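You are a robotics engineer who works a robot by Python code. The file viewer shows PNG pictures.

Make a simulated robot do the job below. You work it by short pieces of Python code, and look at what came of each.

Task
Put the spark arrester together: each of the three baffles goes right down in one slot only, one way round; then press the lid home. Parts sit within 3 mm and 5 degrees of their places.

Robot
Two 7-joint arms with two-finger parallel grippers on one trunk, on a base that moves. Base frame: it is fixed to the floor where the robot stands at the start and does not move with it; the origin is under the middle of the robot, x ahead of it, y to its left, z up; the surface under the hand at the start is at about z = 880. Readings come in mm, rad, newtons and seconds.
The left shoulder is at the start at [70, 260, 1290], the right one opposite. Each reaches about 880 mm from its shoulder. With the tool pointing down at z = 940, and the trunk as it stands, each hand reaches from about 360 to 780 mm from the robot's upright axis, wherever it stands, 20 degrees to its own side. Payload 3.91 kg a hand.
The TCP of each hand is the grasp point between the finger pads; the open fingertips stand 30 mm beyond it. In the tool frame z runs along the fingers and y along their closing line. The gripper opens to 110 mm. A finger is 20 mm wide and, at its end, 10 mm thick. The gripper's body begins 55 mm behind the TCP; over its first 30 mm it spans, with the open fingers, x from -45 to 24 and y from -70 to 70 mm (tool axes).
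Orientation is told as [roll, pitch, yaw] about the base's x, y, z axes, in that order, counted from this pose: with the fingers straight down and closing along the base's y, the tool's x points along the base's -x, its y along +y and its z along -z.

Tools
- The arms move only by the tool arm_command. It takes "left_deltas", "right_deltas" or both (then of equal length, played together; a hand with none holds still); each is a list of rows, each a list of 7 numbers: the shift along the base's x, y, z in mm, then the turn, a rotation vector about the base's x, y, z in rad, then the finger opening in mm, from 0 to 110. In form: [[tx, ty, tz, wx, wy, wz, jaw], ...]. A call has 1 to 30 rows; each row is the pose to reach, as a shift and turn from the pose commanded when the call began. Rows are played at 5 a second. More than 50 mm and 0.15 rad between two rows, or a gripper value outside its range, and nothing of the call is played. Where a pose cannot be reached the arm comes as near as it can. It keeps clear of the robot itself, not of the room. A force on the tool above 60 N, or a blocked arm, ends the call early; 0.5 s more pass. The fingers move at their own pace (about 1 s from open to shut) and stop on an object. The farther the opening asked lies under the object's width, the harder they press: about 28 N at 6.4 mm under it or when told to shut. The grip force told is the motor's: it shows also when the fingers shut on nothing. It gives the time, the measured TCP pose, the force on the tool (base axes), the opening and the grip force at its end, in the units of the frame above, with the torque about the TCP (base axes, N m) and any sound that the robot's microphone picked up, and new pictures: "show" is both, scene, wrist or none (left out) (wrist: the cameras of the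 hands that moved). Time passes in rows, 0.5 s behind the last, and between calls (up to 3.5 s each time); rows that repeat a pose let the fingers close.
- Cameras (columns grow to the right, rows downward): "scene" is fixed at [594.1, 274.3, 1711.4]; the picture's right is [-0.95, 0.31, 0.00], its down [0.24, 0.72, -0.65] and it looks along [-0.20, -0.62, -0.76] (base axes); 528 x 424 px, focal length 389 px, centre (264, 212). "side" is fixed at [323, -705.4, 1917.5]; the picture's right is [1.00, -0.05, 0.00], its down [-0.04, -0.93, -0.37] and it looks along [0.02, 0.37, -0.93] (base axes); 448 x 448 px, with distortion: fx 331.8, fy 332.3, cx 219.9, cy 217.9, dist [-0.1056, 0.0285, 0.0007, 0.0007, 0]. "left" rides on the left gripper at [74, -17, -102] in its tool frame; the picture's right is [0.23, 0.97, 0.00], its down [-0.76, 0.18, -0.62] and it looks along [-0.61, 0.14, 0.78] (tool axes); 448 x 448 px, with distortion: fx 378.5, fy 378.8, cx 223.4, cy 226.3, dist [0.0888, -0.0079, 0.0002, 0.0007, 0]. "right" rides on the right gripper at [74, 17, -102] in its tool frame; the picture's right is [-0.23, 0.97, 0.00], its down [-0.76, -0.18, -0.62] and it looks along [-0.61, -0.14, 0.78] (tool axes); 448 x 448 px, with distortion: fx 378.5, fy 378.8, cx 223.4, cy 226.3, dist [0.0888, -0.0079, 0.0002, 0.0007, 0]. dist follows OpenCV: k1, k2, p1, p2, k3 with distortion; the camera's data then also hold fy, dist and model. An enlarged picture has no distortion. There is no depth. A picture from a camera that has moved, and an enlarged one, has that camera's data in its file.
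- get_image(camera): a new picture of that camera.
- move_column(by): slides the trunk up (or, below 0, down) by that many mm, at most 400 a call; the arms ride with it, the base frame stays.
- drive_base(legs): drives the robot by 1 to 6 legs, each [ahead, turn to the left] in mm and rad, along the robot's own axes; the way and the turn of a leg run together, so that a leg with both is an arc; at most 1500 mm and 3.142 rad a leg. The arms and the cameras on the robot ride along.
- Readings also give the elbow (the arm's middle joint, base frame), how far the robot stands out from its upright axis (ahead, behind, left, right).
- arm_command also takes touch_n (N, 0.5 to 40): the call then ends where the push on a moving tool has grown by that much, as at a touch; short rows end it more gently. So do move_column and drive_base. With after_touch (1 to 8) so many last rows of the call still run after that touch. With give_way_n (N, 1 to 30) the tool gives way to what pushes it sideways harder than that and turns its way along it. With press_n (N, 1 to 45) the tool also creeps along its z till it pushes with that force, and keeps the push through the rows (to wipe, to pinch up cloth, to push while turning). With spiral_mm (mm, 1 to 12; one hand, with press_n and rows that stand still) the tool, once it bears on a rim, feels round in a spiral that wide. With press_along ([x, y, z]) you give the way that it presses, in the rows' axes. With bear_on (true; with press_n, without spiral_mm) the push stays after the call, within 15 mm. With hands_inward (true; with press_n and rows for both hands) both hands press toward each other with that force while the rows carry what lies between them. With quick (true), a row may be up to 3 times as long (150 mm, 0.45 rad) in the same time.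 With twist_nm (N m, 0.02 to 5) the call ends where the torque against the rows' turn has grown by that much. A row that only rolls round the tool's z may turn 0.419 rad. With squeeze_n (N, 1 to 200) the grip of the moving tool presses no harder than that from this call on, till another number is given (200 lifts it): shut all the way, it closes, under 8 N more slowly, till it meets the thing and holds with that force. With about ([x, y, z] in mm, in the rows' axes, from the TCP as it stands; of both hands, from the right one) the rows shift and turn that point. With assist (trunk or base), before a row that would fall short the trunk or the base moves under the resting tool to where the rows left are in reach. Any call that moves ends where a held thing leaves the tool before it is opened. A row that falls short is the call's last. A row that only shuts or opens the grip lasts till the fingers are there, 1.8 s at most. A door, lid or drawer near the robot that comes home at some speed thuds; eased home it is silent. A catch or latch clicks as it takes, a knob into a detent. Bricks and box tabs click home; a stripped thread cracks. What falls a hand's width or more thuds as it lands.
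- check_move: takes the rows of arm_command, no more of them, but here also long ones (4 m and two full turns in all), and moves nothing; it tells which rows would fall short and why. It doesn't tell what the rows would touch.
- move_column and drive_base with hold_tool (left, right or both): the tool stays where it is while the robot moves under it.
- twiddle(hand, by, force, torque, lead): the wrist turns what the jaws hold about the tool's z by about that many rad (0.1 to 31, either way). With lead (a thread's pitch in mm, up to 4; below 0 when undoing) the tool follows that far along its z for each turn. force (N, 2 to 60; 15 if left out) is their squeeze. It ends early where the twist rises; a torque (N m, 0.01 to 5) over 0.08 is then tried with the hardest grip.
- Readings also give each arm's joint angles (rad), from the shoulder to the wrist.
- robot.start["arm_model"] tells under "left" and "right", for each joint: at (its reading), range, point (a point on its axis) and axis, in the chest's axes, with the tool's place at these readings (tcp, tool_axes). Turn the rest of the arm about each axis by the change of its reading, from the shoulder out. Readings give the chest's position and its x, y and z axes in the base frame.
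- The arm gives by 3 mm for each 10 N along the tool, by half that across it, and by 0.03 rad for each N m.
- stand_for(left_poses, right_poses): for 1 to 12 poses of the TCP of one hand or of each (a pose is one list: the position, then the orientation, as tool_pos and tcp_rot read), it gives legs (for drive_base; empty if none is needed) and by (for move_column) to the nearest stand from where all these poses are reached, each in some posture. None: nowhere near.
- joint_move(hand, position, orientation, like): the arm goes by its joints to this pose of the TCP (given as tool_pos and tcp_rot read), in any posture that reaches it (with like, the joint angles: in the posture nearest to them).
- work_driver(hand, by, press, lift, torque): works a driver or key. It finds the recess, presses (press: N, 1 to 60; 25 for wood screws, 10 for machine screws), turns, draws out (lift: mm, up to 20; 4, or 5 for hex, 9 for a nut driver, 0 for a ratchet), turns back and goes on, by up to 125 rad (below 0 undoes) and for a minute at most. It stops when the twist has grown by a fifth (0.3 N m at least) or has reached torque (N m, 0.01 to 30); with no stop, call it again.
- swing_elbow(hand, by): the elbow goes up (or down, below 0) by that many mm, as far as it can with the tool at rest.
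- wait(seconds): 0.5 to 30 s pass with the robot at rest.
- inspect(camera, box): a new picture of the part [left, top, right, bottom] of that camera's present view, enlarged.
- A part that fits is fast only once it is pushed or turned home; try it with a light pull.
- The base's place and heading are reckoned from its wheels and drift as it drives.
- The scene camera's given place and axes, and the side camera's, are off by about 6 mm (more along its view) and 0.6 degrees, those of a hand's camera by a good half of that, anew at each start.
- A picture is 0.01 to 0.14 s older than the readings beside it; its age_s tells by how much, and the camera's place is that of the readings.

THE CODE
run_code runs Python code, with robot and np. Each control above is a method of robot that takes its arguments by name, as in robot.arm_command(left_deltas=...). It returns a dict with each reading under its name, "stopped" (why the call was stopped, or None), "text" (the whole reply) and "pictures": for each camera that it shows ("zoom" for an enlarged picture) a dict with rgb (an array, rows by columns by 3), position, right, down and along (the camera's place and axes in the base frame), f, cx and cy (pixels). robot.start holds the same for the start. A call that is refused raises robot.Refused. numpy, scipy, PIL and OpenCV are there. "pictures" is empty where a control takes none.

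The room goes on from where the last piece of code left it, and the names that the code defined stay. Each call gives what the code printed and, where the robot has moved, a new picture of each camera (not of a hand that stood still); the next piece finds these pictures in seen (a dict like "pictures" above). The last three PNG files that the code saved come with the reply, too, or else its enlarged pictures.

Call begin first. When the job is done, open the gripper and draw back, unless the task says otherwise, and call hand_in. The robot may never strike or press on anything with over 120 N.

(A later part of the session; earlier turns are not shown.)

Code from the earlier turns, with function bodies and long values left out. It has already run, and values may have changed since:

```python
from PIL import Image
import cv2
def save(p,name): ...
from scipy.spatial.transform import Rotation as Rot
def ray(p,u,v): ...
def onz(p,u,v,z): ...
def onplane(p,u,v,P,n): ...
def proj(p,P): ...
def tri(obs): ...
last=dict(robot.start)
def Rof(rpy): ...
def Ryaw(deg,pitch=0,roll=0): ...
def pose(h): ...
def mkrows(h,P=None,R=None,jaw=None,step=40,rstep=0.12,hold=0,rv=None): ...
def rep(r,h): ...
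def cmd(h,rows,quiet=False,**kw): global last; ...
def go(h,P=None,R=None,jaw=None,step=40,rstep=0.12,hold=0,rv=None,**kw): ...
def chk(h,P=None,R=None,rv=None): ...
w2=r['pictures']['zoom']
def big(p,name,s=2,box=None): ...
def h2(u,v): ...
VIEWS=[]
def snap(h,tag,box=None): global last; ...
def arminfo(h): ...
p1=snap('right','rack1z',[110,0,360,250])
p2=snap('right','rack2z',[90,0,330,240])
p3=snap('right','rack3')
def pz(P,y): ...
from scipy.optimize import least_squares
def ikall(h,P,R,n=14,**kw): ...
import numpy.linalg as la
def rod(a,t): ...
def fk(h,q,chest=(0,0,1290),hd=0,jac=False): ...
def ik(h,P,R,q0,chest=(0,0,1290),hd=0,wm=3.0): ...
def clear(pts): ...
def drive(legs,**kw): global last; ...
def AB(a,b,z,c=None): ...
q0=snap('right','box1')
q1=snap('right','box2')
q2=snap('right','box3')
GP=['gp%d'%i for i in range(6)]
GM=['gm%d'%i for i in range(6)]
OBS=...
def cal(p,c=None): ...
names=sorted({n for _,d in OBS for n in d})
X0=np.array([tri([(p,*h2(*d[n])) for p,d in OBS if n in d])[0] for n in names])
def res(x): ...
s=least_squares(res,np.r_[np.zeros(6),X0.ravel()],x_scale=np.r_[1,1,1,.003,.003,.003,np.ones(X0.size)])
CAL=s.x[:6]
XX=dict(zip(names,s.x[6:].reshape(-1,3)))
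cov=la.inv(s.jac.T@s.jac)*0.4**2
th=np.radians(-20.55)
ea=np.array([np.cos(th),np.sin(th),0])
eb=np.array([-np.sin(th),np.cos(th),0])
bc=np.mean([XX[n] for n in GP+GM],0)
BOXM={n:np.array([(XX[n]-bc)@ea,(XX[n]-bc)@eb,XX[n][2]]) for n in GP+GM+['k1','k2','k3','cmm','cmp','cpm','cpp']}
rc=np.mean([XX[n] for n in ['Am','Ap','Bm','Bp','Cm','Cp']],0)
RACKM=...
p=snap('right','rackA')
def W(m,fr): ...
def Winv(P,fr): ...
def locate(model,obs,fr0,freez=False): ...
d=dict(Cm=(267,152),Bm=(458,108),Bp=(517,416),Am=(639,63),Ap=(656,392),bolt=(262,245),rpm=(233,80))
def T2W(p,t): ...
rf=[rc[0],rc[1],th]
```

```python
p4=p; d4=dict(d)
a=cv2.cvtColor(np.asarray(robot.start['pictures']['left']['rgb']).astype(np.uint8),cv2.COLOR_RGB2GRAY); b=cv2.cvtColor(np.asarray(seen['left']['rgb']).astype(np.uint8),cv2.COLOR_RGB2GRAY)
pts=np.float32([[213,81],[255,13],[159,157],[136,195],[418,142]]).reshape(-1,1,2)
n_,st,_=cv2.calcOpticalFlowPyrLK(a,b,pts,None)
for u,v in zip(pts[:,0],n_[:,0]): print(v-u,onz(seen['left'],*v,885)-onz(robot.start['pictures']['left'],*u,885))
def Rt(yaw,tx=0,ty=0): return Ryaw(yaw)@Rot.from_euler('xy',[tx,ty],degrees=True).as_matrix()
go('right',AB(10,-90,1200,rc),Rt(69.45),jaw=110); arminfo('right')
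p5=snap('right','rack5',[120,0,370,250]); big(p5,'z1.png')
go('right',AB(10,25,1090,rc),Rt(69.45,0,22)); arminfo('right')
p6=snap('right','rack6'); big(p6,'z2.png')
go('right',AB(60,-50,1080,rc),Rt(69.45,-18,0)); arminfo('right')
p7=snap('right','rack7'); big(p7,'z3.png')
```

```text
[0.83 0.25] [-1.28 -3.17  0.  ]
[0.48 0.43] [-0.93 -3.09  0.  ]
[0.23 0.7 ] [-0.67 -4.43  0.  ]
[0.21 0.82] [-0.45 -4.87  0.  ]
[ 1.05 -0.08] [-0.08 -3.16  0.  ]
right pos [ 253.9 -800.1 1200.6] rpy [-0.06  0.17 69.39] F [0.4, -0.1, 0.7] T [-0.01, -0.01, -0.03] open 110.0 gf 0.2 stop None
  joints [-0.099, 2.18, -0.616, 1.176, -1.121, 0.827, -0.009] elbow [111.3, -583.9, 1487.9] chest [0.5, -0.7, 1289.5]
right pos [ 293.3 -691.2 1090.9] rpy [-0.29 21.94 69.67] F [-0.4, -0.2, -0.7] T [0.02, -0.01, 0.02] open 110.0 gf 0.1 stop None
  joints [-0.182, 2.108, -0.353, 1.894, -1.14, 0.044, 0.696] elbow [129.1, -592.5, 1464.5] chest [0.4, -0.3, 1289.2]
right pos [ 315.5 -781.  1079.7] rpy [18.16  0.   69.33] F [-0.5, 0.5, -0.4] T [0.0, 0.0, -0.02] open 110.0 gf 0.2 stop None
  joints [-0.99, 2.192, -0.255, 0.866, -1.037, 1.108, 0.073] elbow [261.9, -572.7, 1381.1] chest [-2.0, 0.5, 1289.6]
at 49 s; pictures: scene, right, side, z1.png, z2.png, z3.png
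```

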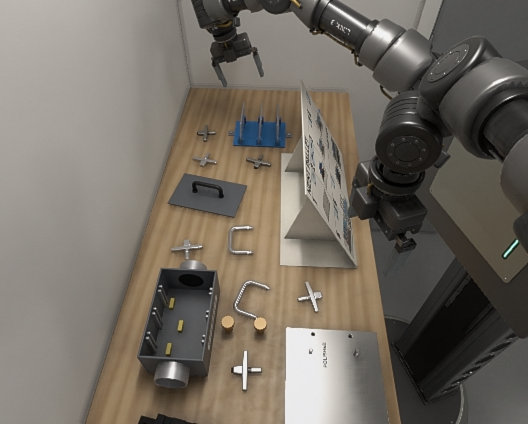

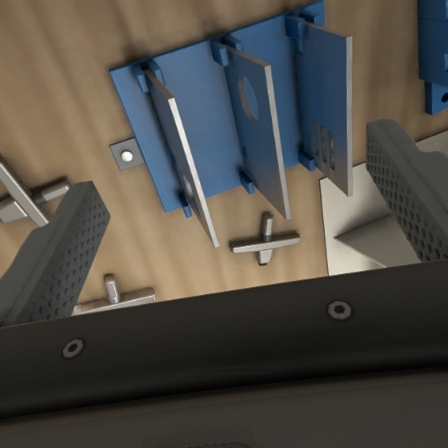

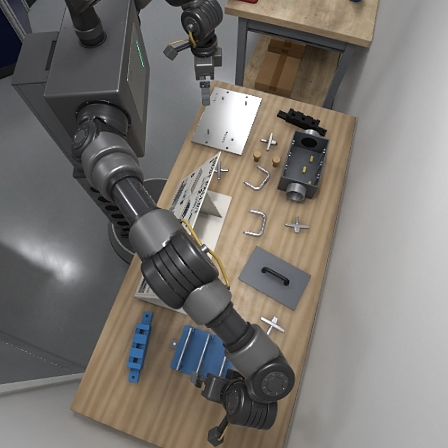

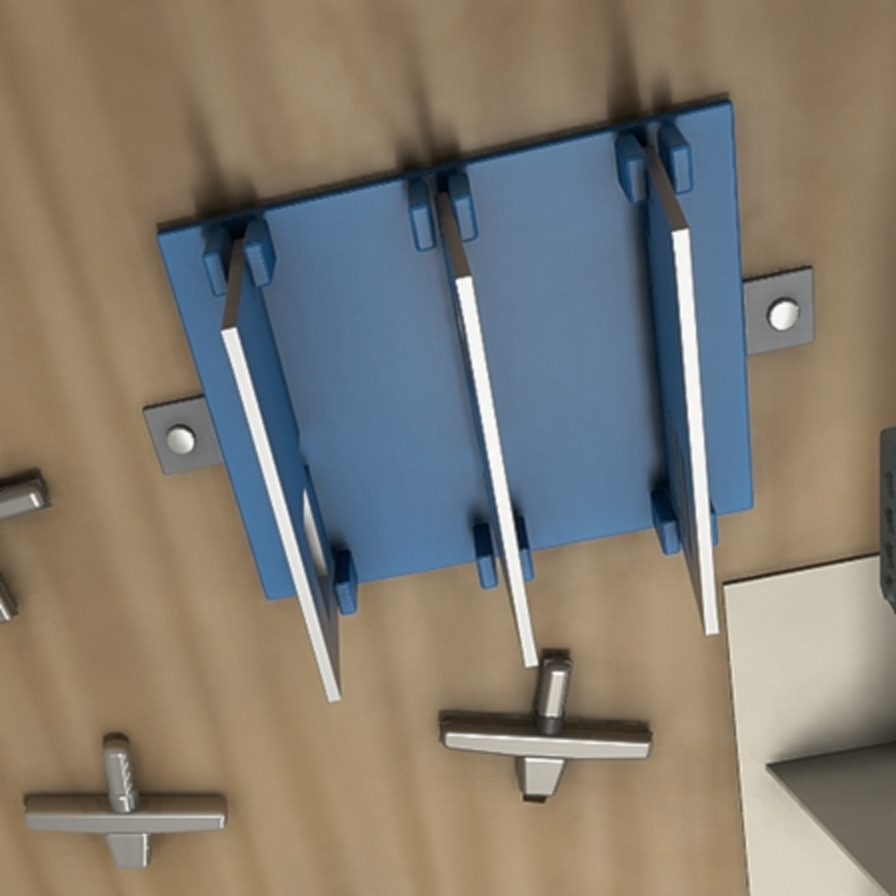

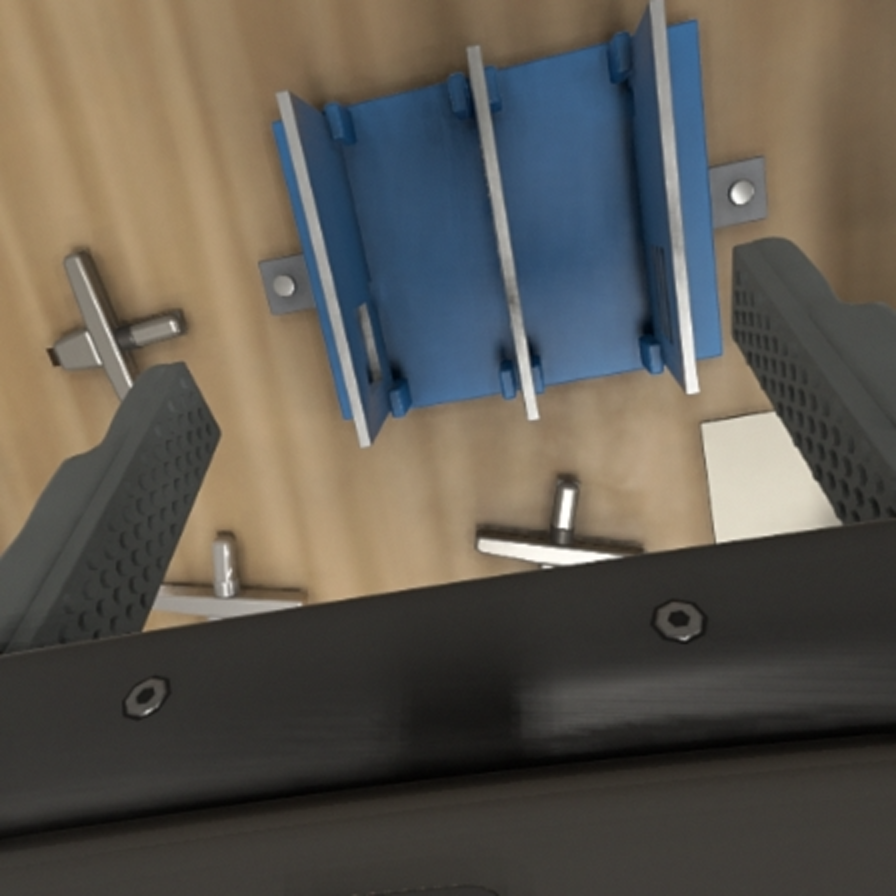

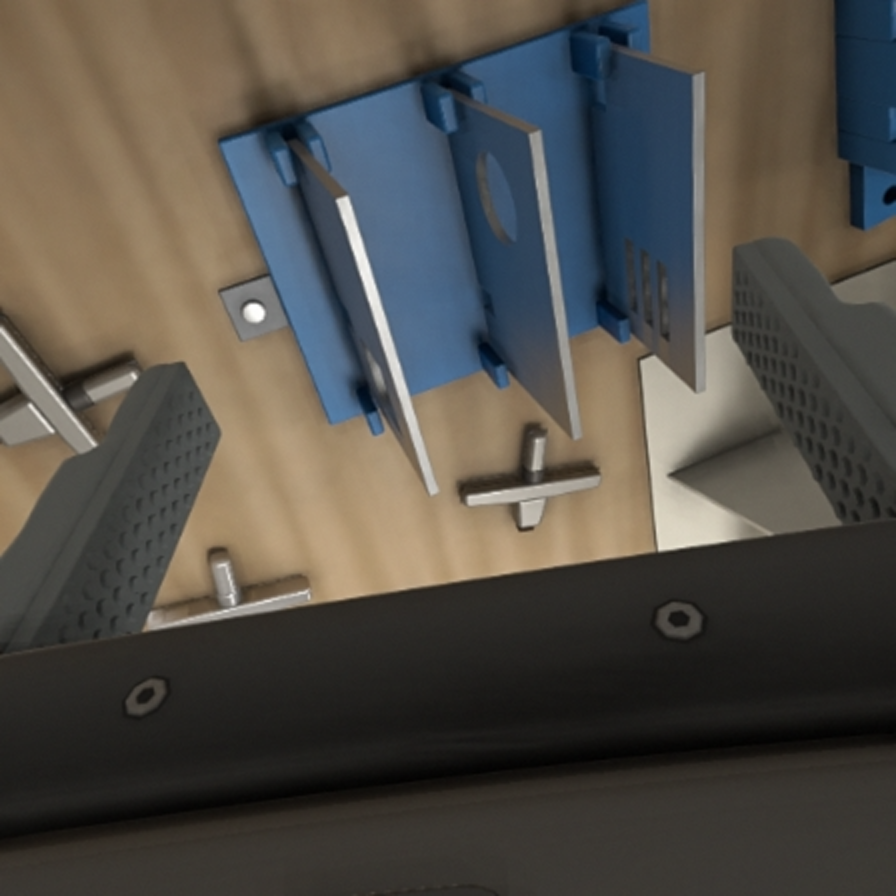

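```python
OBS2=[(p4,d4),
(p5,dict(Cm=(229,330),Cp=(334,700),Bm=(463,278),Bp=(531,666),Am=(681,231),Ap=(712,634),bolt=(180,439),rpm=(158,232),bb=(724,584))),
(p6,dict(Cm=(283,93),Cp=(365,445),Bm=(473,47),Bp=(533,418),Ap=(692,392),bolt=(284,286),bb=(701,424))),
(p7,dict(Cm=(343,197),Cp=(434,493),Bm=(535,130),Bp=(577,437),Am=(699,73),Ap=(701,391),bolt=(254,312),rpm=(219,142),rpp=(331,424),bb=(640,359)))]
ALL=[(p,d,0) for p,d in OBS]+[(p,d,1) for p,d in OBS2]
def pert(p,e):
    Rm=Rot.from_rotvec(e[3:]).as_matrix(); o=dict(p)
    o['position']=p['tcp']+e[:3]+Rm@(np.array(p['position'])-p['tcp'])
    for k in ('right','down','along'): o[k]=Rm@np.array(p[k])
    return o
nv=len(ALL); nX=len(names)
def res2(x,sp=0.5,sr=0.002):
    c=x[:6]; dr=x[6:9]; E=x[9:9+6*nv].reshape(nv,6); X=x[9+6*nv:].reshape(-1,3)
    out=[c[:3]/3,c[3:]/0.006,dr/[5,5,0.01],(E/([sp]*3+[sr]*3)).ravel()]
    for (p,d,g),e in zip(ALL,E):
        Y=X[[names.index(n) for n in d]]
        if g: Y=W(Y,dr)
        uv=proj(cal(pert(p,e),c),Y)
        out.append(((uv-np.array([h2(*d[n]) for n in d]))*378/p['f']).ravel()/0.35)
    return np.concatenate(out)
x0=np.r_[CAL,0,0,0,np.zeros(6*nv),np.array([XX[n] for n in names]).ravel()]
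sc=np.r_[1,1,1,.003,.003,.003,1,1,.002,np.tile([1,1,1,.003,.003,.003],nv),np.ones(3*nX)]
s=least_squares(res2,x0,x_scale=sc,max_nfev=15)
CAL2=s.x[:6]; cov=la.inv(s.jac.T@s.jac)
print(np.std(s.fun),CAL2[:3],np.degrees(CAL2[3:]),'sd',np.sqrt(np.diag(cov))[:3],np.degrees(np.sqrt(np.diag(cov))[3:6]),'drift',s.x[6:8],np.degrees(s.x[8]))
E=s.x[9:9+6*nv].reshape(nv,6); print(np.c_[E[:,:3],np.degrees(E[:,3:])])
XX2=dict(zip(names,s.x[9+6*nv:].reshape(-1,3)))
for n in ['Am','Ap','Cm','Cp','bb','cmm','cpp','gm0','gp0','k1']: print(n,XX2[n])
print((proj(cal(p4,CAL2),T2W(p4,[[10,-15.1,30],[-10,-15.1,30],[10,15.1,30],[10,-55,30],[-10,-55,30],[10,55,30],[-10,55,30]]))*2+.5).round(0).tolist())
```

```text
0.7037575399507179 [-0.23  0.55 -9.92] [ 0.04 -0.2  -0.16] sd [0.61 0.91 1.54] [0.09 0.13 0.18] drift [2.45 0.75] -0.3570556298427166
[[ 0.21  0.14 -0.11  0.   -0.03  0.06]
 [-0.01 -0.15  0.   -0.03  0.05  0.06]
 [ 0.09  0.35 -0.17  0.05 -0.01 -0.16]
 [-0.26 -0.33 -0.12  0.02  0.04  0.01]
 [ 0.25 -0.38 -0.17 -0.06  0.03  0.09]
 [-0.53  0.24  0.28  0.04  0.   -0.15]
 [ 0.29  0.14 -0.11  0.03 -0.04  0.06]
 [-0.16  0.52  0.32  0.15 -0.14  0.1 ]
 [-0.13  0.53 -0.29  0.09  0.02 -0.03]
 [-0.44 -0.03  0.35 -0.06  0.09  0.03]
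 [ 0.71 -1.03  0.02 -0.16 -0.01 -0.05]]
Am [ 205.28 -746.94  969.53]
Ap [ 246.42 -639.74  969.35]
Cm [ 310.25 -787.18  969.17]
Cp [ 351.37 -680.42  969.5 ]
bb [ 243.1  -600.02  885.69]
cmm [ 549.99 -179.44  977.41]
cpp [734.66 -41.05 976.79]
gm0 [ 570.9  -144.09  969.44]
gp0 [ 672.94 -183.01  968.84]
k1 [ 661.26 -173.95  904.05]
[[373.0, 324.0], [399.0, 402.0], [517.0, 294.0], [194.0, 361.0], [232.0, 434.0], [724.0, 248.0], [725.0, 338.0]]
at 49 s; pictures: none, as the robot has not moved
```

```python
CAL=CAL2; DR=s.x[6:9]
def frame_from(Pm,Pp):
    dv=np.mean(np.array(Pp)-np.array(Pm),0); c=np.mean(np.r_[Pm,Pp],0); return np.array([c[0],c[1],np.arctan2(dv[1],dv[0])])
FB=frame_from([XX2[n] for n in GM],[XX2[n] for n in GP]); BOXM={n:Winv(XX2[n],FB) for n in BOXM}
FR0=frame_from([XX2[n] for n in ['Am','Bm','Cm']],[XX2[n] for n in ['Ap','Bp','Cp']]); FR0[2]-=np.pi/2; RACKM={n:Winv(XX2[n],FR0) for n in RACKM}
print(FB,np.degrees(FB[2]),FR0,np.degrees(FR0[2]))
for n,v in {**BOXM,**RACKM}.items(): print(n,v)
FR=locate(RACKM,OBS2,FR0)
for nm,(u,v) in dict(C1=(219,272),C2=(263,264),B1=(426,228),B2=(467,220),A1=(638,182),A2=(682,173)).items():
    print(nm,Winv(onz(cal(p5),*h2(u,v),911),FR))
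yawR=np.degrees(FR[2])
go('right',W([-20,-20,1090],FR),Rt(yawR+90),jaw=30,quiet=True)
go('right',W([-55.5,0,1030],FR),Rt(yawR+90),step=25); arminfo('right')
pA=snap('right','overA'); big(pA,'z1.png')
```

```text
[ 642.23 -110.5    -0.37] -20.92868027816794 [ 277.2  -713.16   -0.37] -21.043760748435556
gp0 [ 54.59 -56.75 968.84]
gp1 [ 54.46 -46.6  969.82]
gp2 [ 54.38  -4.96 968.9 ]
gp3 [ 54.46   5.2  969.32]
gp4 [ 54.4   46.35 969.37]
gp5 [ 54.51  56.77 969.62]
gm0 [-54.62 -56.84 969.44]
gm1 [-54.54 -46.49 969.91]
gm2 [-54.41  -5.06 969.23]
gm3 [-54.4    5.14 969.82]
gm4 [-54.4   46.43 969.39]
gm5 [-54.42  56.82 969.43]
k1 [ 40.44 -52.46 904.05]
k2 [ 10.9   -0.16 904.35]
k3 [ 25.78  51.41 904.28]
cmm [-61.53 -97.34 977.41]
cmp [-60.87  97.78 978.23]
cpm [ 61.35 -97.87 978.32]
cpp [ 61.52  97.89 976.79]
Am [-54.99 -57.35 969.53]
Ap [-55.08  57.47 969.35]
Bm [ -2.44 -57.39 969.61]
Bp [ -2.38  57.3  969.33]
Cm [ 57.43 -57.21 969.17]
Cp [ 57.47  57.18 969.5 ]
bolt [ 98.11   0.11 888.32]
rpm [ 85.43 -63.23 886.64]
rpp [ 85.51  63.35 888.86]
bb [-72.44  93.34 885.69]
frame [ 275.08 -714.05] -21.41 [] rms 1.14 max 2.69
C1 [ 67.25 -55.83 911.  ]
C2 [ 54.34 -55.34 911.  ]
B1 [  7.01 -55.24 911.  ]
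B2 [ -4.6  -54.94 911.  ]
A1 [-52.23 -54.9  911.  ]
A2 [-64.2  -54.69 911.  ]
right pos [ 223.9 -697.  1026.4] rpy [-0.29 -0.29 68.87] F [-0.3, 0.7, 0.5] T [-0.01, 0.01, 0.0] open 29.8 gf 0.0 stop None
  joints [0.34, 2.007, -0.984, 1.801, -0.887, 0.274, 0.407] elbow [39.1, -613.4, 1422.2] chest [0.9, -1.5, 1288.7]
at 53 s; pictures: scene, right, side, z1.png
```

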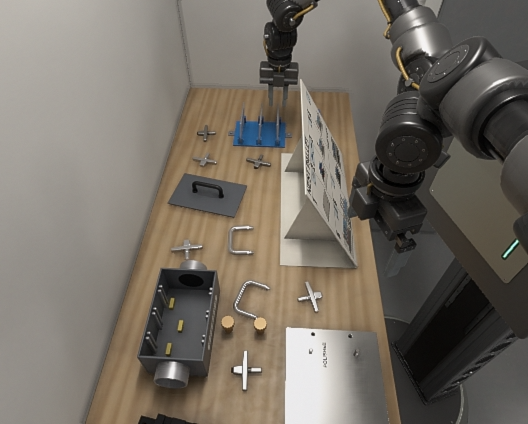

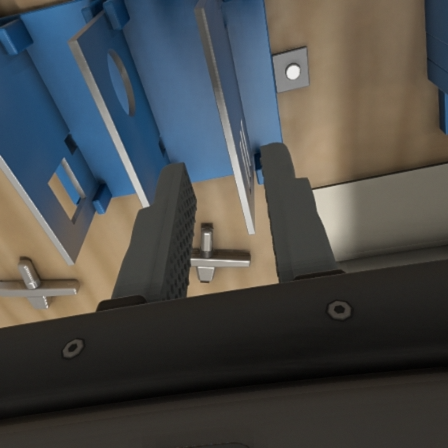

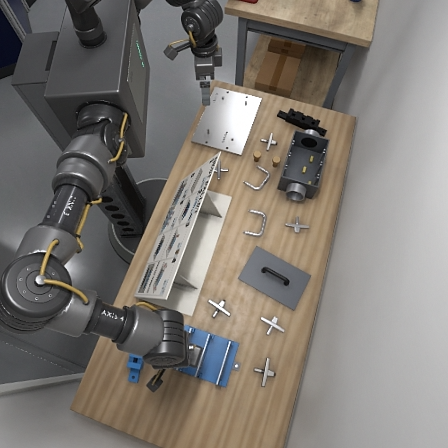

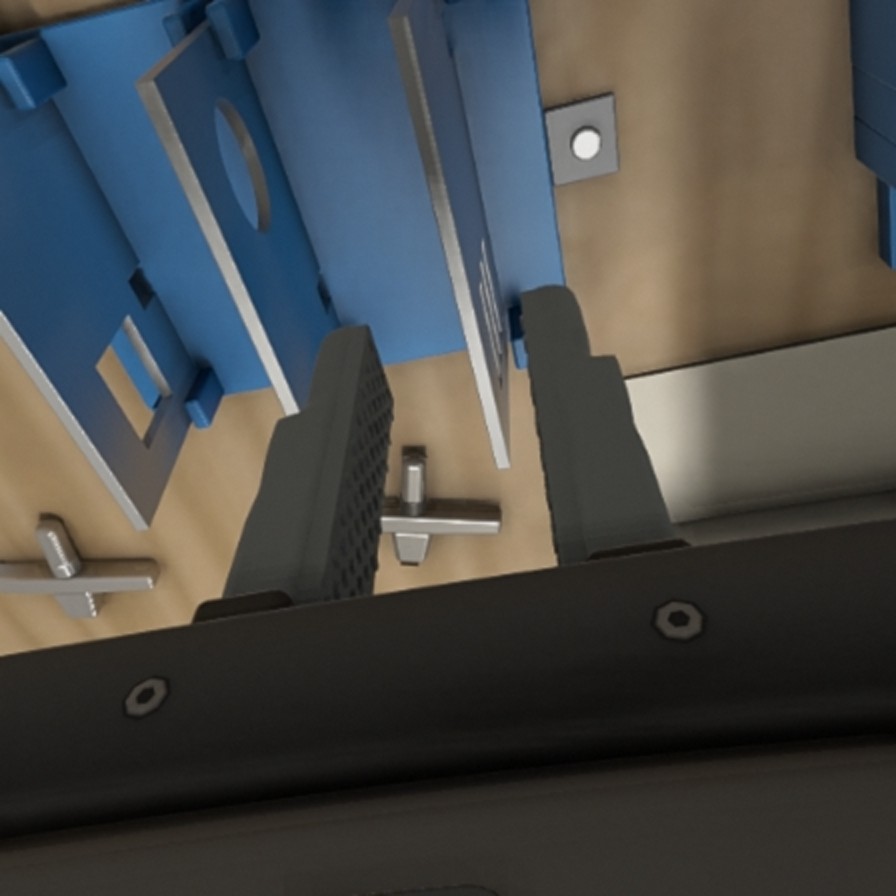

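```python
FRa=locate(RACKM,[(pA,dict(Am=(399,14),Ap=(503,467),Bm=(147,83),Cp=(142,528)))],FR)
locate(RACKM,[(pA,dict(Am=(399,14),Ap=(503,467),Bm=(147,83),Cp=(142,528)))],FR,True)
def wait(t=0.5):
    global last
    last=robot.wait(seconds=t); return last
def fine(h,P,R,n=3,tol=0.4,**kw):
    for i in range(n):
        wait(0.5); p0,Rc=pose(h)
        e=np.array(P)-p0; w=Rot.from_matrix(R@Rc.T).as_rotvec()
        if la.norm(e)<tol and la.norm(w)<0.003: break
        go(h,P,R,step=15,quiet=True,**kw)
    wait(0.5); p0,Rc=pose(h); print('fine err',np.array(P)-p0,np.degrees(Rot.from_matrix(R@Rc.T).as_rotvec()))
yawR=np.degrees(FRa[2])
fine('right',W([-57.3,0,1010],FRa),Rt(yawR+90))
r=go('right',W([-57.3,0,968],FRa),Rt(yawR+90),step=10,touch_n=6)
fine('right',W([-57.3,0,968],FRa),Rt(yawR+90))
pA2=snap('right','atA'); big(pA2,'z1.png')
```

```text
frame [ 275.06 -714.01] -21.39 [] rms 0.83 max 1.23
frame [ 275.26 -713.94] -21.39 [-0.62] rms 0.77 max 1.38
fine err [-0.1  -1.71 -0.5 ] [ 0.18 -0.01 -0.04]
right pos [ 219.8 -694.3  966.1] rpy [ 0.   -0.4  68.64] F [-0.5, 0.4, -0.6] T [-0.01, -0.02, 0.0] open 29.8 gf 0.1 stop None
fine err [ 0.7   0.29 -1.2 ] [ 0.09 -0.1  -0.04]
at 63 s; pictures: scene, right, side, z1.png
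```

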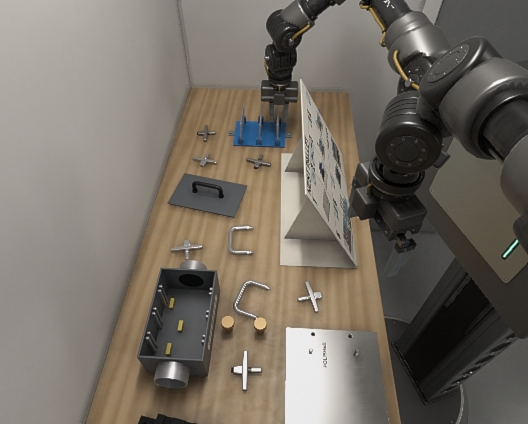

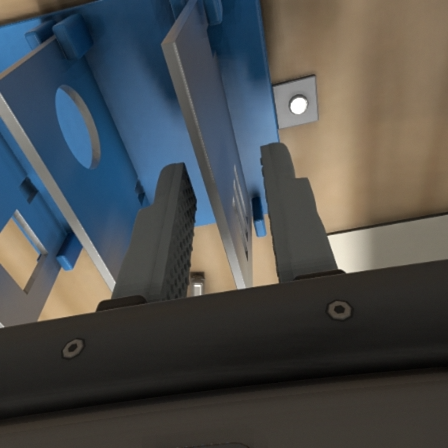

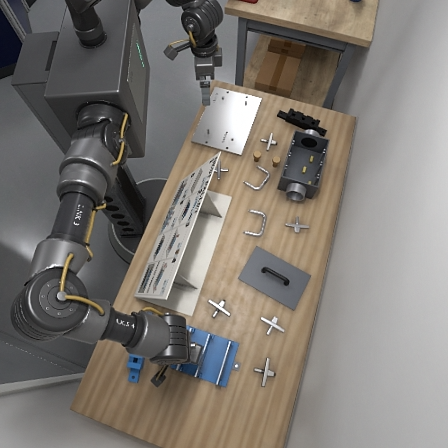

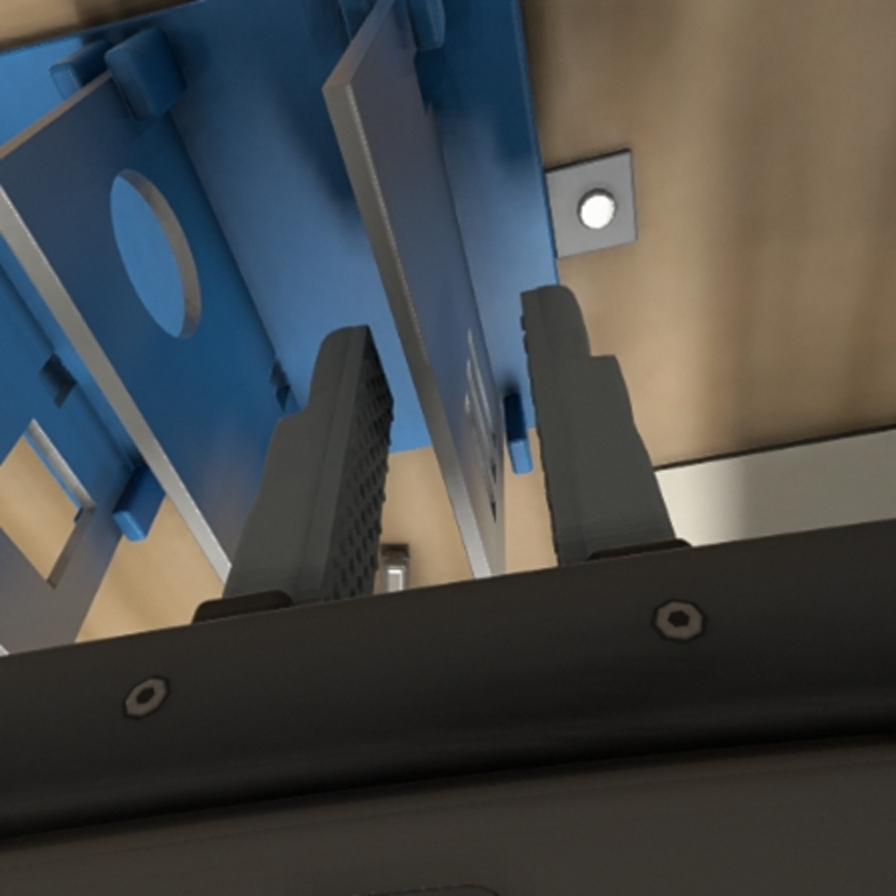

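```python
Z=[0,0,0,0,0,0]
cmd('right',[Z+[14]]*2)
r=cmd('right',[Z+[0]]*4)
pA3=snap('right','gripA'); big(pA3,'z1.png')
gripA=pose('right')
r=cmd('right',[[0,0,z,0,0,0,0] for z in (3,6,10,15,20,26,32,40,50)],touch_n=12)
print(r['text'])
```

```text
right pos [ 221.1 -693.9  969. ] rpy [ 0.  -0.4 68.7] F [0.1, 0.4, -0.3] T [-0.01, -0.04, 0.0] open 13.9 gf 0.1 stop None
right pos [ 220.7 -692.9  969.2] rpy [ 0.  -0.4 68.7] F [0.6, 0.4, 0.2] T [-0.03, 0.01, 0.03] open 3.4 gf 27.9 stop None
right pos [ 221.3 -693.2 1021.2] rpy [ 0.  -0.4 68.7] F [0.3, 0.2, -1.6] T [0.0, -0.02, -0.02] open 3.4 gf 28.1 stop None
t: 67.9
left_tool_pos: [316.4, -14.8, 1232.1]
left_tcp_rot: [0.001, -0.001, -0.005]
left_force: [0.4, -0.1, -0.6]
left_ft_torque: [0.0, 0.02, 0.01]
left_opening: 110.2
left_gripper_force: 0.1
left_joint angles: [2.281, 0.005, -1.525, 2.103, -1.196, 0.62, -2.473]
left_elbow: [356.1, 226.0, 1538.2]
right_tool_pos: [221.3, -693.2, 1021.2]
right_tcp_rot: [0.0, -0.007, 1.199]
right_force: [0.3, 0.2, -1.6]
right_ft_torque: [0.0, -0.02, -0.02]
right_opening: 3.4
right_gripper_force: 28.1
right_joint angles: [0.34, 2.004, -1.002, 1.813, -0.873, 0.264, 0.419]
right_elbow: [39.1, -614.3, 1423.8]
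right joints allow a turn about the tool's z of: [2.618, -3.665]
trunk travel left (down, up): [-800.0, 140.0]
robot x, y, heading: [-0.3, 0.9, -0.002]
stands out: [438.0, 284.0, 323.0, 782.0]
chest position: [0.1, -0.9, 1289.1]
chest axes: [[1.0, -0.0046, -0.0001], [0.0046, 1.0, 0.0003], [0.0001, -0.0003, 1.0]]
at 68 s; pictures: scene, right, side, z1.png
```

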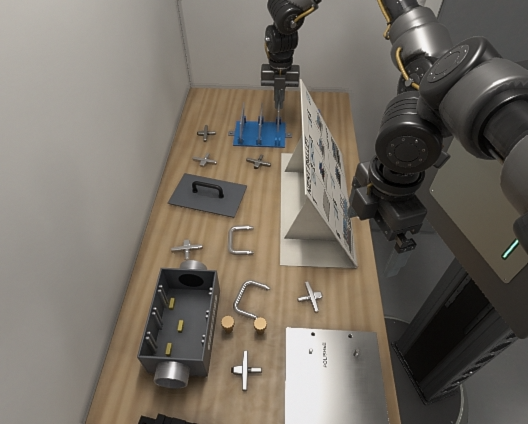

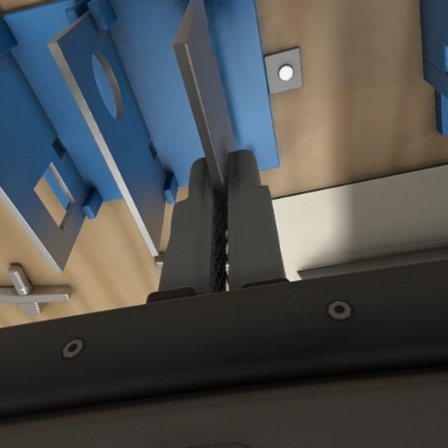

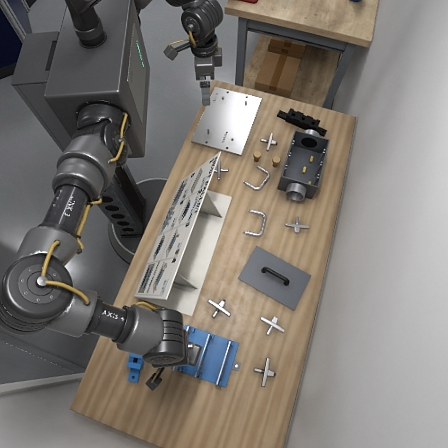

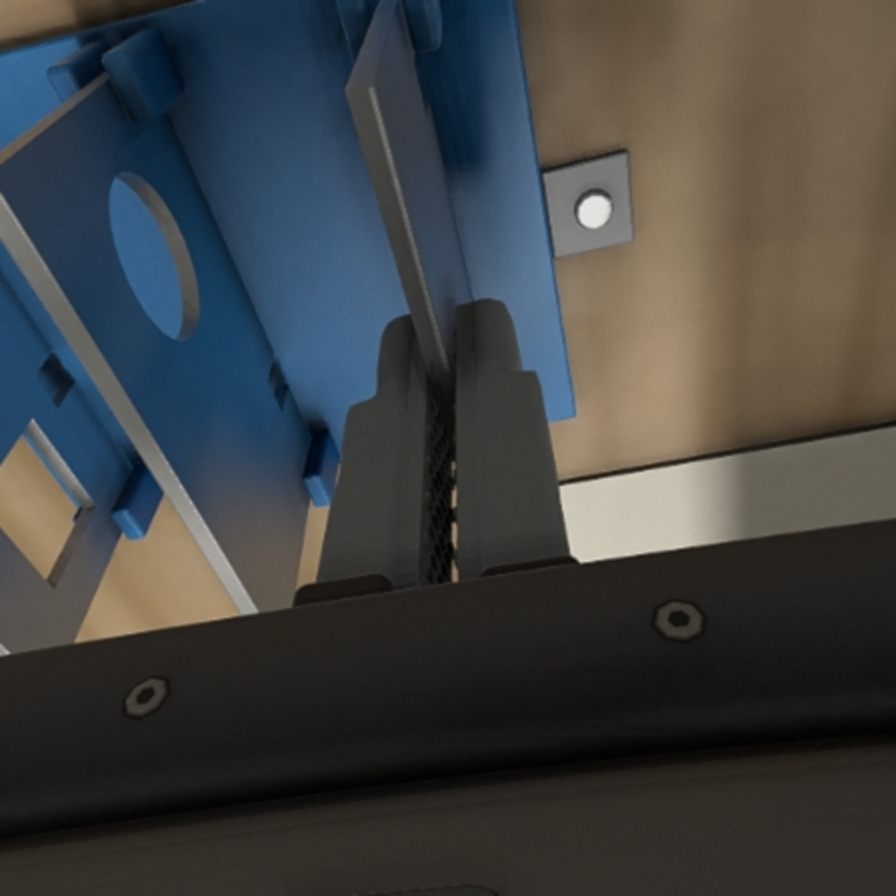

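```python
def W2T(p,P): return (np.array(P)-p['tcp'])@p['R']
print('held end in tool',W2T(pA3,onplane(cal(pA3),*h2(360,89),pA3['tcp'],pA3['R'][:,1])),W2T(pA3,onz(cal(pA3),*h2(360,89),969.3)))
P,_=pose('right')
go('right',[P[0],P[1],1110],quiet=True)
go('right',[370,-690,1160],Rt(85),quiet=True)
go('right',[370,-545,1200],Rt(108)); arminfo('right')
r=drive([[0,0.875]])
yawB=np.degrees(FB[2])
go('right',W([10,-30,1130],FB),Rt(yawB+180)); arminfo('right')
v1=snap('right','A_over'); big(v1,'z1.png')
```

```text
held end in tool [54.06  0.   15.96] [57.43  2.62 -0.5 ]
right pos [ 368.7 -544.2 1200.9] rpy [  0.06   0.   107.83] F [0.1, -0.3, -1.0] T [-0.02, 0.02, 0.05] open 3.4 gf 28.1 stop None
  joints [-0.122, 2.323, -0.093, 1.979, -1.014, 0.578, 0.274] elbow [129.1, -535.4, 1542.4] chest [0.1, -0.3, 1290.4]
base [3.3, -1.9, 0.876] None
right pos [ 654.6  -59.3 1200.3] rpy [ -0.11  -0.06 158.37] F [-0.2, 0.2, -1.2] T [-0.03, -0.01, 0.01] open 3.4 gf 28.1 stop None
right pos [ 640.7 -140.6 1130.2] rpy [ -0.11   0.06 159.  ] F [-0.1, 0.1, -1.2] T [-0.01, 0.03, -0.03] open 3.4 gf 27.9 stop None
  joints [0.108, 2.164, -0.419, 2.094, -1.025, 0.368, 0.143] elbow [497.6, -309.8, 1490.7] chest [1.7, -1.3, 1290.7]
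at 77 s; pictures: scene, right, left, side, z1.png
```

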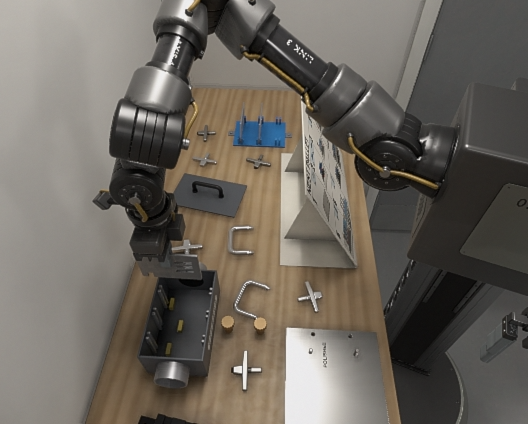

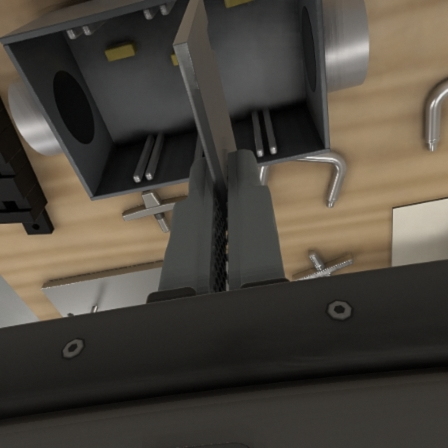

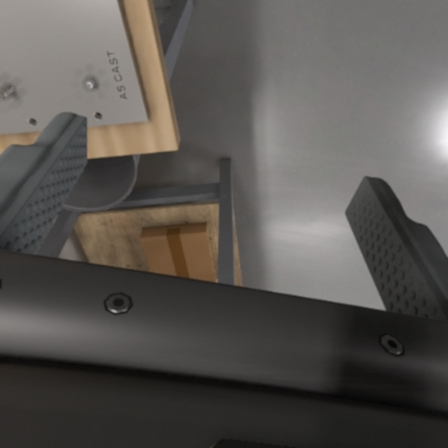

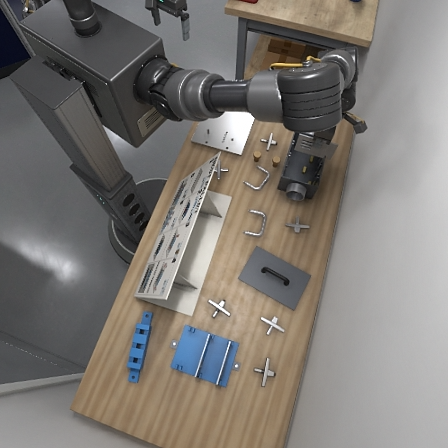

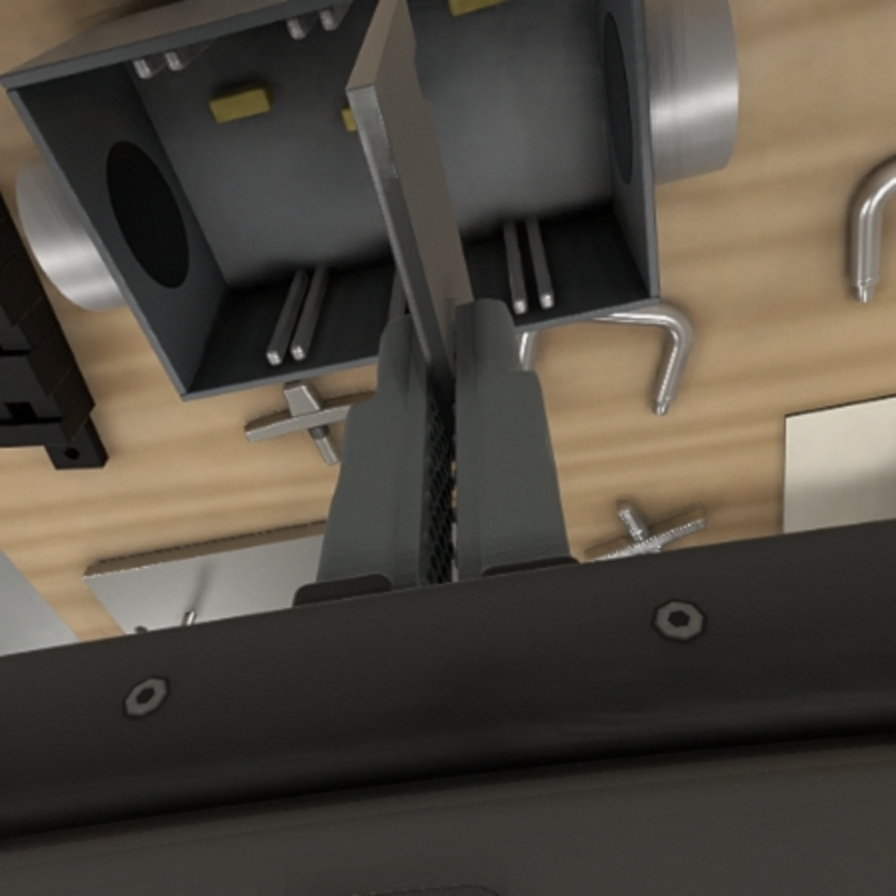

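```python
dv1=dict(gp5=(142,68),gp4=(175,60),gp3=(296,28),gp2=(328,19),gm0=(546,300),gm1=(520,306),gm4=(299,353),gm5=(274,358),cmm=(660,303),cmp=(183,399),k3=(242,107))
locate(BOXM,[(v1,dv1)],FB,True)
FB1=locate(BOXM,[(v1,dv1)],FB)
v1z=snap('right','A_overz',[120,0,320,200])
def overlay(p,pts,name,s=2,lines=None,calib=True):
    im=cv2.resize(np.asarray(p['rgb']).astype(np.uint8),None,fx=s,fy=s,interpolation=cv2.INTER_CUBIC)
    q=cal(p) if calib else p
    f=lambda P:(proj(q,P)+.5)*s-.5
    if pts is not None:
        for u,v in f(pts): cv2.circle(im,(int(round(u*16)),int(round(v*16))),32,(255,0,0),-1,cv2.LINE_AA,4)
    for L in (lines or []):
        uv=f(np.vstack([np.linspace(L[i],L[i+1],12) for i in range(len(L)-1)])); cv2.polylines(im,[np.int32(np.round(uv*16))],False,(0,255,0),1,cv2.LINE_AA,4)
    Image.fromarray(im).save(name)
overlay(v1z,W(list(BOXM.values()),FB1),'z1.png',lines=[T2W(v1z,[[10,2,0],[57.3,2,0],[57.3,-2,0],[10,-2,0]]),T2W(v1z,[[57.3,2,0],[57.3,2,78],[10,2,78]]),T2W(v1z,[[57.3,-2,0],[57.3,-2,78]])])
sc1=robot.inspect(camera='scene',box=[115,225,235,325])['pictures']['zoom']; big(sc1,'z2.png')
sd1=robot.inspect(camera='side',box=[270,110,360,200])['pictures']['zoom']; big(sd1,'z3.png')
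```

```text
frame [ 641.64 -106.75] -20.67 [0.16] rms 0.44 max 0.91
frame [ 641.62 -106.71] -20.67 [] rms 0.45 max 0.9
at 77 s; pictures: z1.png, z2.png, z3.png
```

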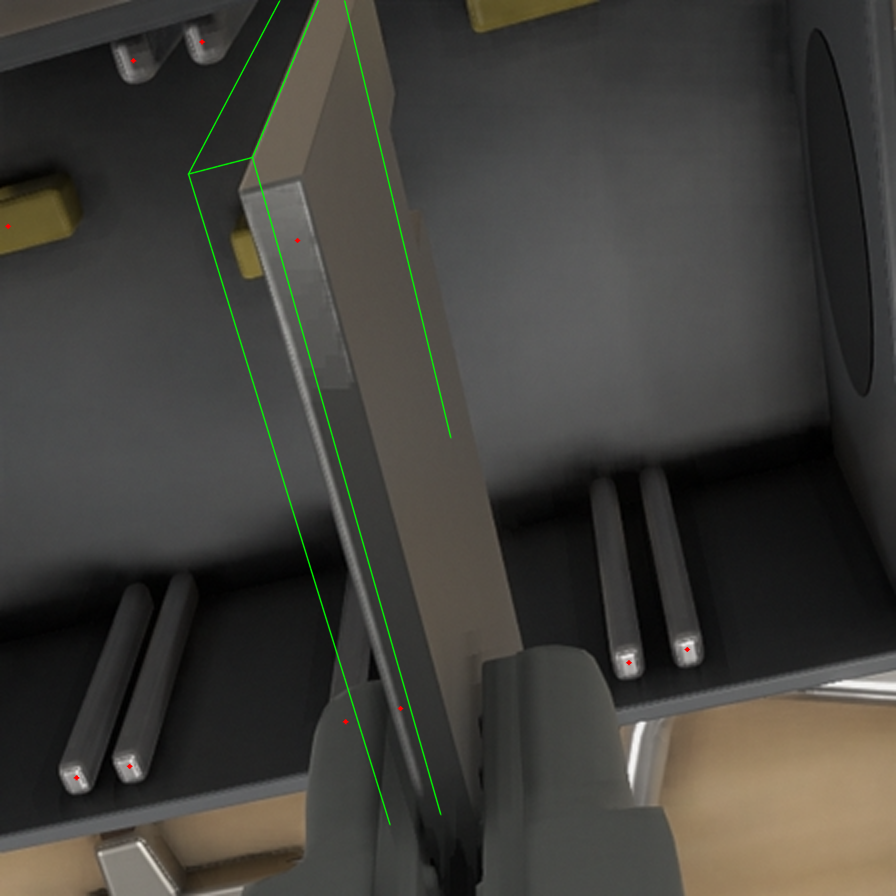

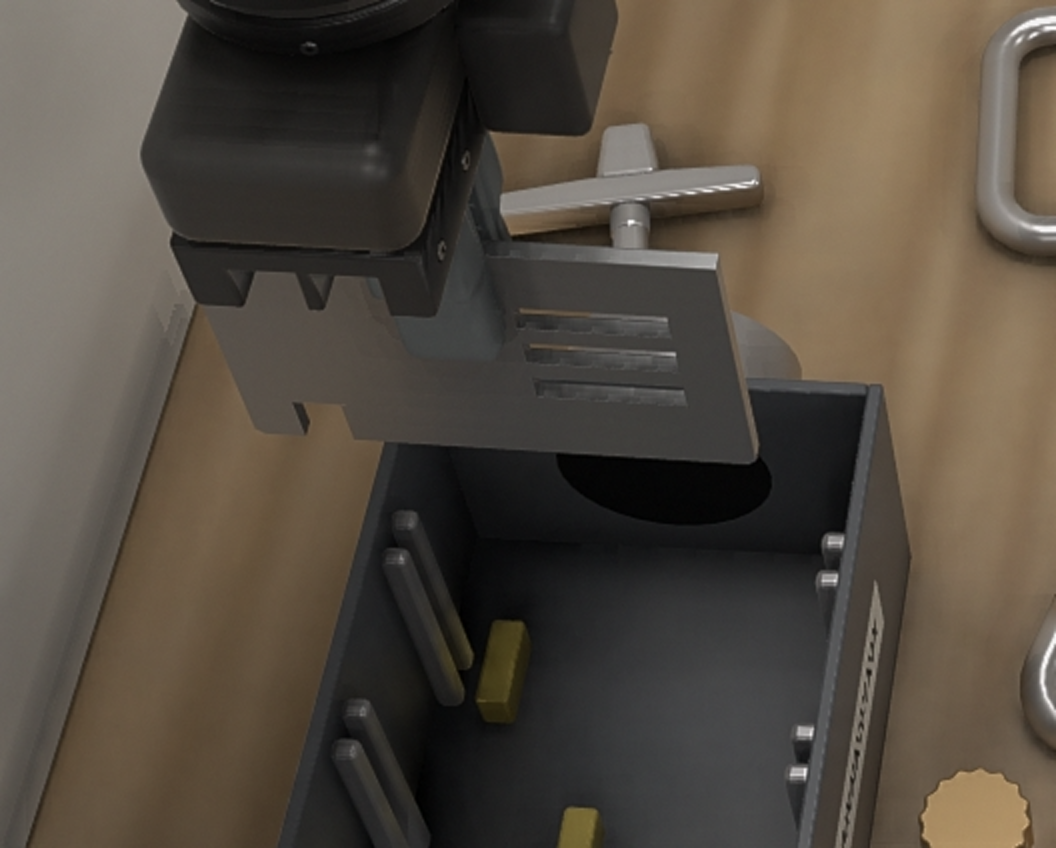

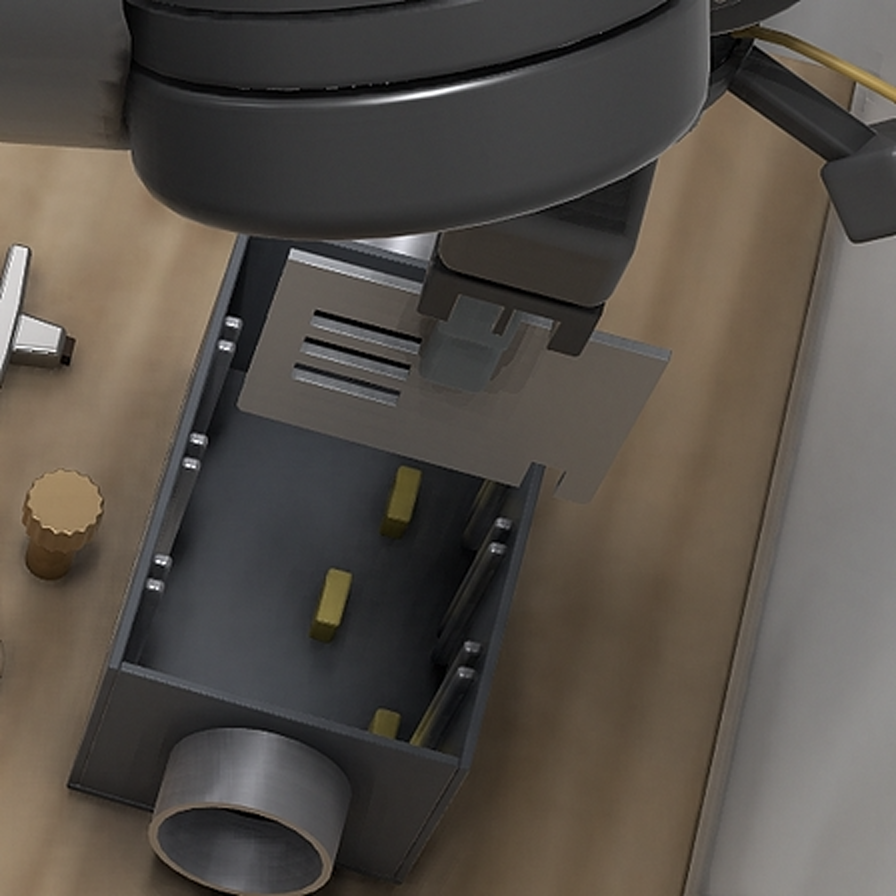

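```python
for p in VIEWS:
    M=np.array([p['right'],p['down'],p['along']])@p['R']
    print(p['tag'].ljust(8),W2T(p,p['position']),(M[0]*1000).round(0),(M[2]*1000).round(0))
```

```text
rack0    [  74.35   16.08 -100.79] [-229.  973.   -0.] [-609. -143.  780.]
rack1    [  74.41   17.29 -101.79] [-228.  974.   -0.] [-608. -142.  781.]
rack1z   [  74.41   17.29 -101.79] [-228.  974.   -0.] [-608. -142.  781.]
rack2    [  73.86   16.8  -103.36] [-225.  974.    0.] [-608. -140.  782.]
rack2z   [  73.86   16.8  -103.36] [-225.  974.    0.] [-608. -140.  782.]
rack3    [  72.66   17.92 -103.92] [-229.  973.    1.] [-605. -143.  783.]
box0     [  74.24   17.98 -103.2 ] [-228.  974.    0.] [-606. -142.  782.]
box1     [  73.54   15.36 -103.81] [-227.  974.   -1.] [-606. -140.  783.]
box2     [  72.98   17.34 -102.05] [-228.  974.    2.] [-605. -143.  783.]
box3     [  71.69   15.21 -103.2 ] [-228.  974.    2.] [-607. -143.  782.]
rackA    [  75.33   17.48 -101.74] [-231.  973.    3.] [-604. -146.  783.]
rack5    [  74.87   17.47 -103.09] [-226.  974.    3.] [-606. -143.  783.]
rack6    [  75.67   16.59 -101.88] [-230.  973.    1.] [-604. -143.  784.]
rack7    [  72.59   17.92 -101.68] [-229.  973.   -1.] [-606. -142.  783.]
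overA    [  73.26   16.43 -102.75] [-228.  974.    1.] [-607. -142.  782.]
atA      [  72.66   18.15 -101.84] [-229.  973.    3.] [-606. -145.  782.]
gripA    [  74.49   19.19 -103.32] [-230.  973.   -2.] [-607. -142.  782.]
A_over   [  72.32   19.09 -102.07] [-228.  974.   -1.] [-607. -142.  782.]
A_overz  [  72.32   19.09 -102.07] [-228.  974.   -1.] [-607. -142.  782.]
at 77 s; pictures: none, as the robot has not moved
```

```python
Ms=[(np.array([p['right'],p['down'],p['along']])@p['R']).T for p in VIEWS]
MN=Rot.from_matrix(np.array(Ms)).mean().as_matrix(); TN=np.array([73.9,17.1,-102.3])
def fixpose(p):
    M=Rot.from_matrix(np.array([p['right'],p['down'],p['along']]).T).as_matrix()
    p['R']=M@MN.T; p['tcp']=np.array(p['position'])-p['R']@TN; return p
for p in VIEWS: fixpose(p)
def snap(h,tag,box=None):
    r=robot.get_image(camera=h) if box is None else robot.inspect(camera=h,box=box)
    p=fixpose(dict(r['pictures'][h if box is None else 'zoom'])); p['hand']=h; p['tag']=tag
    VIEWS.append(p); return p
def cpose():
    p=fixpose(dict(robot.get_image(camera='right')['pictures']['right'])); return p['tcp'],p['R']
# top face corners and edges, and the lower edge, in the enlarged view
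def tray(p,u,v):
    o,d=ray(cal(p),*h2(u,v)); return W2T(p,o),d@p['R']
def atz(p,u,v,z): o,d=tray(p,u,v); return o+d*(z-o[2])/d[2]
def aty(p,u,v,y): o,d=tray(p,u,v); return o+d*(y-o[1])/d[1]
print('grip pose',pA3['tcp'],Winv(pA3['tcp'],FRa))
zt=pA3['tcp'][2]-969.3
for uv in [(240,191),(302,180),(356,385),(300,385),(420,800),(470,790)]: print(uv,atz(v1z,*uv,zt))
for uv in [(375,0),(394,95),(420,212),(522,648)]: print(uv,atz(v1z,*uv,78),atz(v1z,*uv,80))
```

```text
grip pose [ 218.44 -692.64  970.22] [-60.51  -0.75 970.22]
(240, 191) [57.02 -1.59  0.92]
(302, 180) [56.76  2.26  0.92]
(356, 385) [44.1   2.15  0.92]
(300, 385) [44.92 -1.4   0.92]
(420, 800) [12.48 -1.5   0.92]
(470, 790) [12.49  2.43  0.92]
(375, 0) [54.83  2.68 78.  ] [54.57  2.52 80.  ]
(394, 95) [46.42  2.38 78.  ] [46.07  2.21 80.  ]
(420, 212) [35.25  2.24 78.  ] [34.78  2.08 80.  ]
(522, 648) [-15.74   2.23  78.  ] [-16.75   2.06  80.  ]
at 77 s; pictures: none, as the robot has not moved
```

```python
def pose(h):
    if h=='right': return cpose()
    return np.array(last[h+'_tool_pos'],float), Rof(last[h+'_tcp_rot'])
yawB=np.degrees(FB1[2])
go('right',W([0.35,-51.3,1066],FB1),Rt(yawB+180),step=15,hold=2); arminfo('right')
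v2=snap('right','A_over2'); print(Winv(v2['tcp'],FB1),np.degrees(Rot.from_matrix(v2['R']@Rt(yawB+180).T).as_rotvec()))
overlay(v2,W(list(BOXM.values()),FB1),'z1.png')
sc1=robot.inspect(camera='scene',box=[125,245,225,325])['pictures']['zoom']; big(sc1,'z2.png')
sd1=robot.inspect(camera='side',box=[270,130,345,205])['pictures']['zoom']; big(sd1,'z3.png')
```

```text
right pos [ 626.3 -154.7 1065.9] rpy [  0.    0.  159.4] F [0.1, 1.1, -0.9] T [-0.04, 0.0, 0.01] open 3.4 gf 28.3 stop None
  joints [0.127, 2.056, -0.557, 2.142, -0.977, 0.197, 0.129] elbow [510.7, -327.1, 1453.0] chest [1.7, -0.9, 1290.6]
[   2.5   -51.28 1066.77] [0.04 0.03 0.12]
at 79 s; pictures: scene, right, side, z1.png, z2.png, z3.png
```

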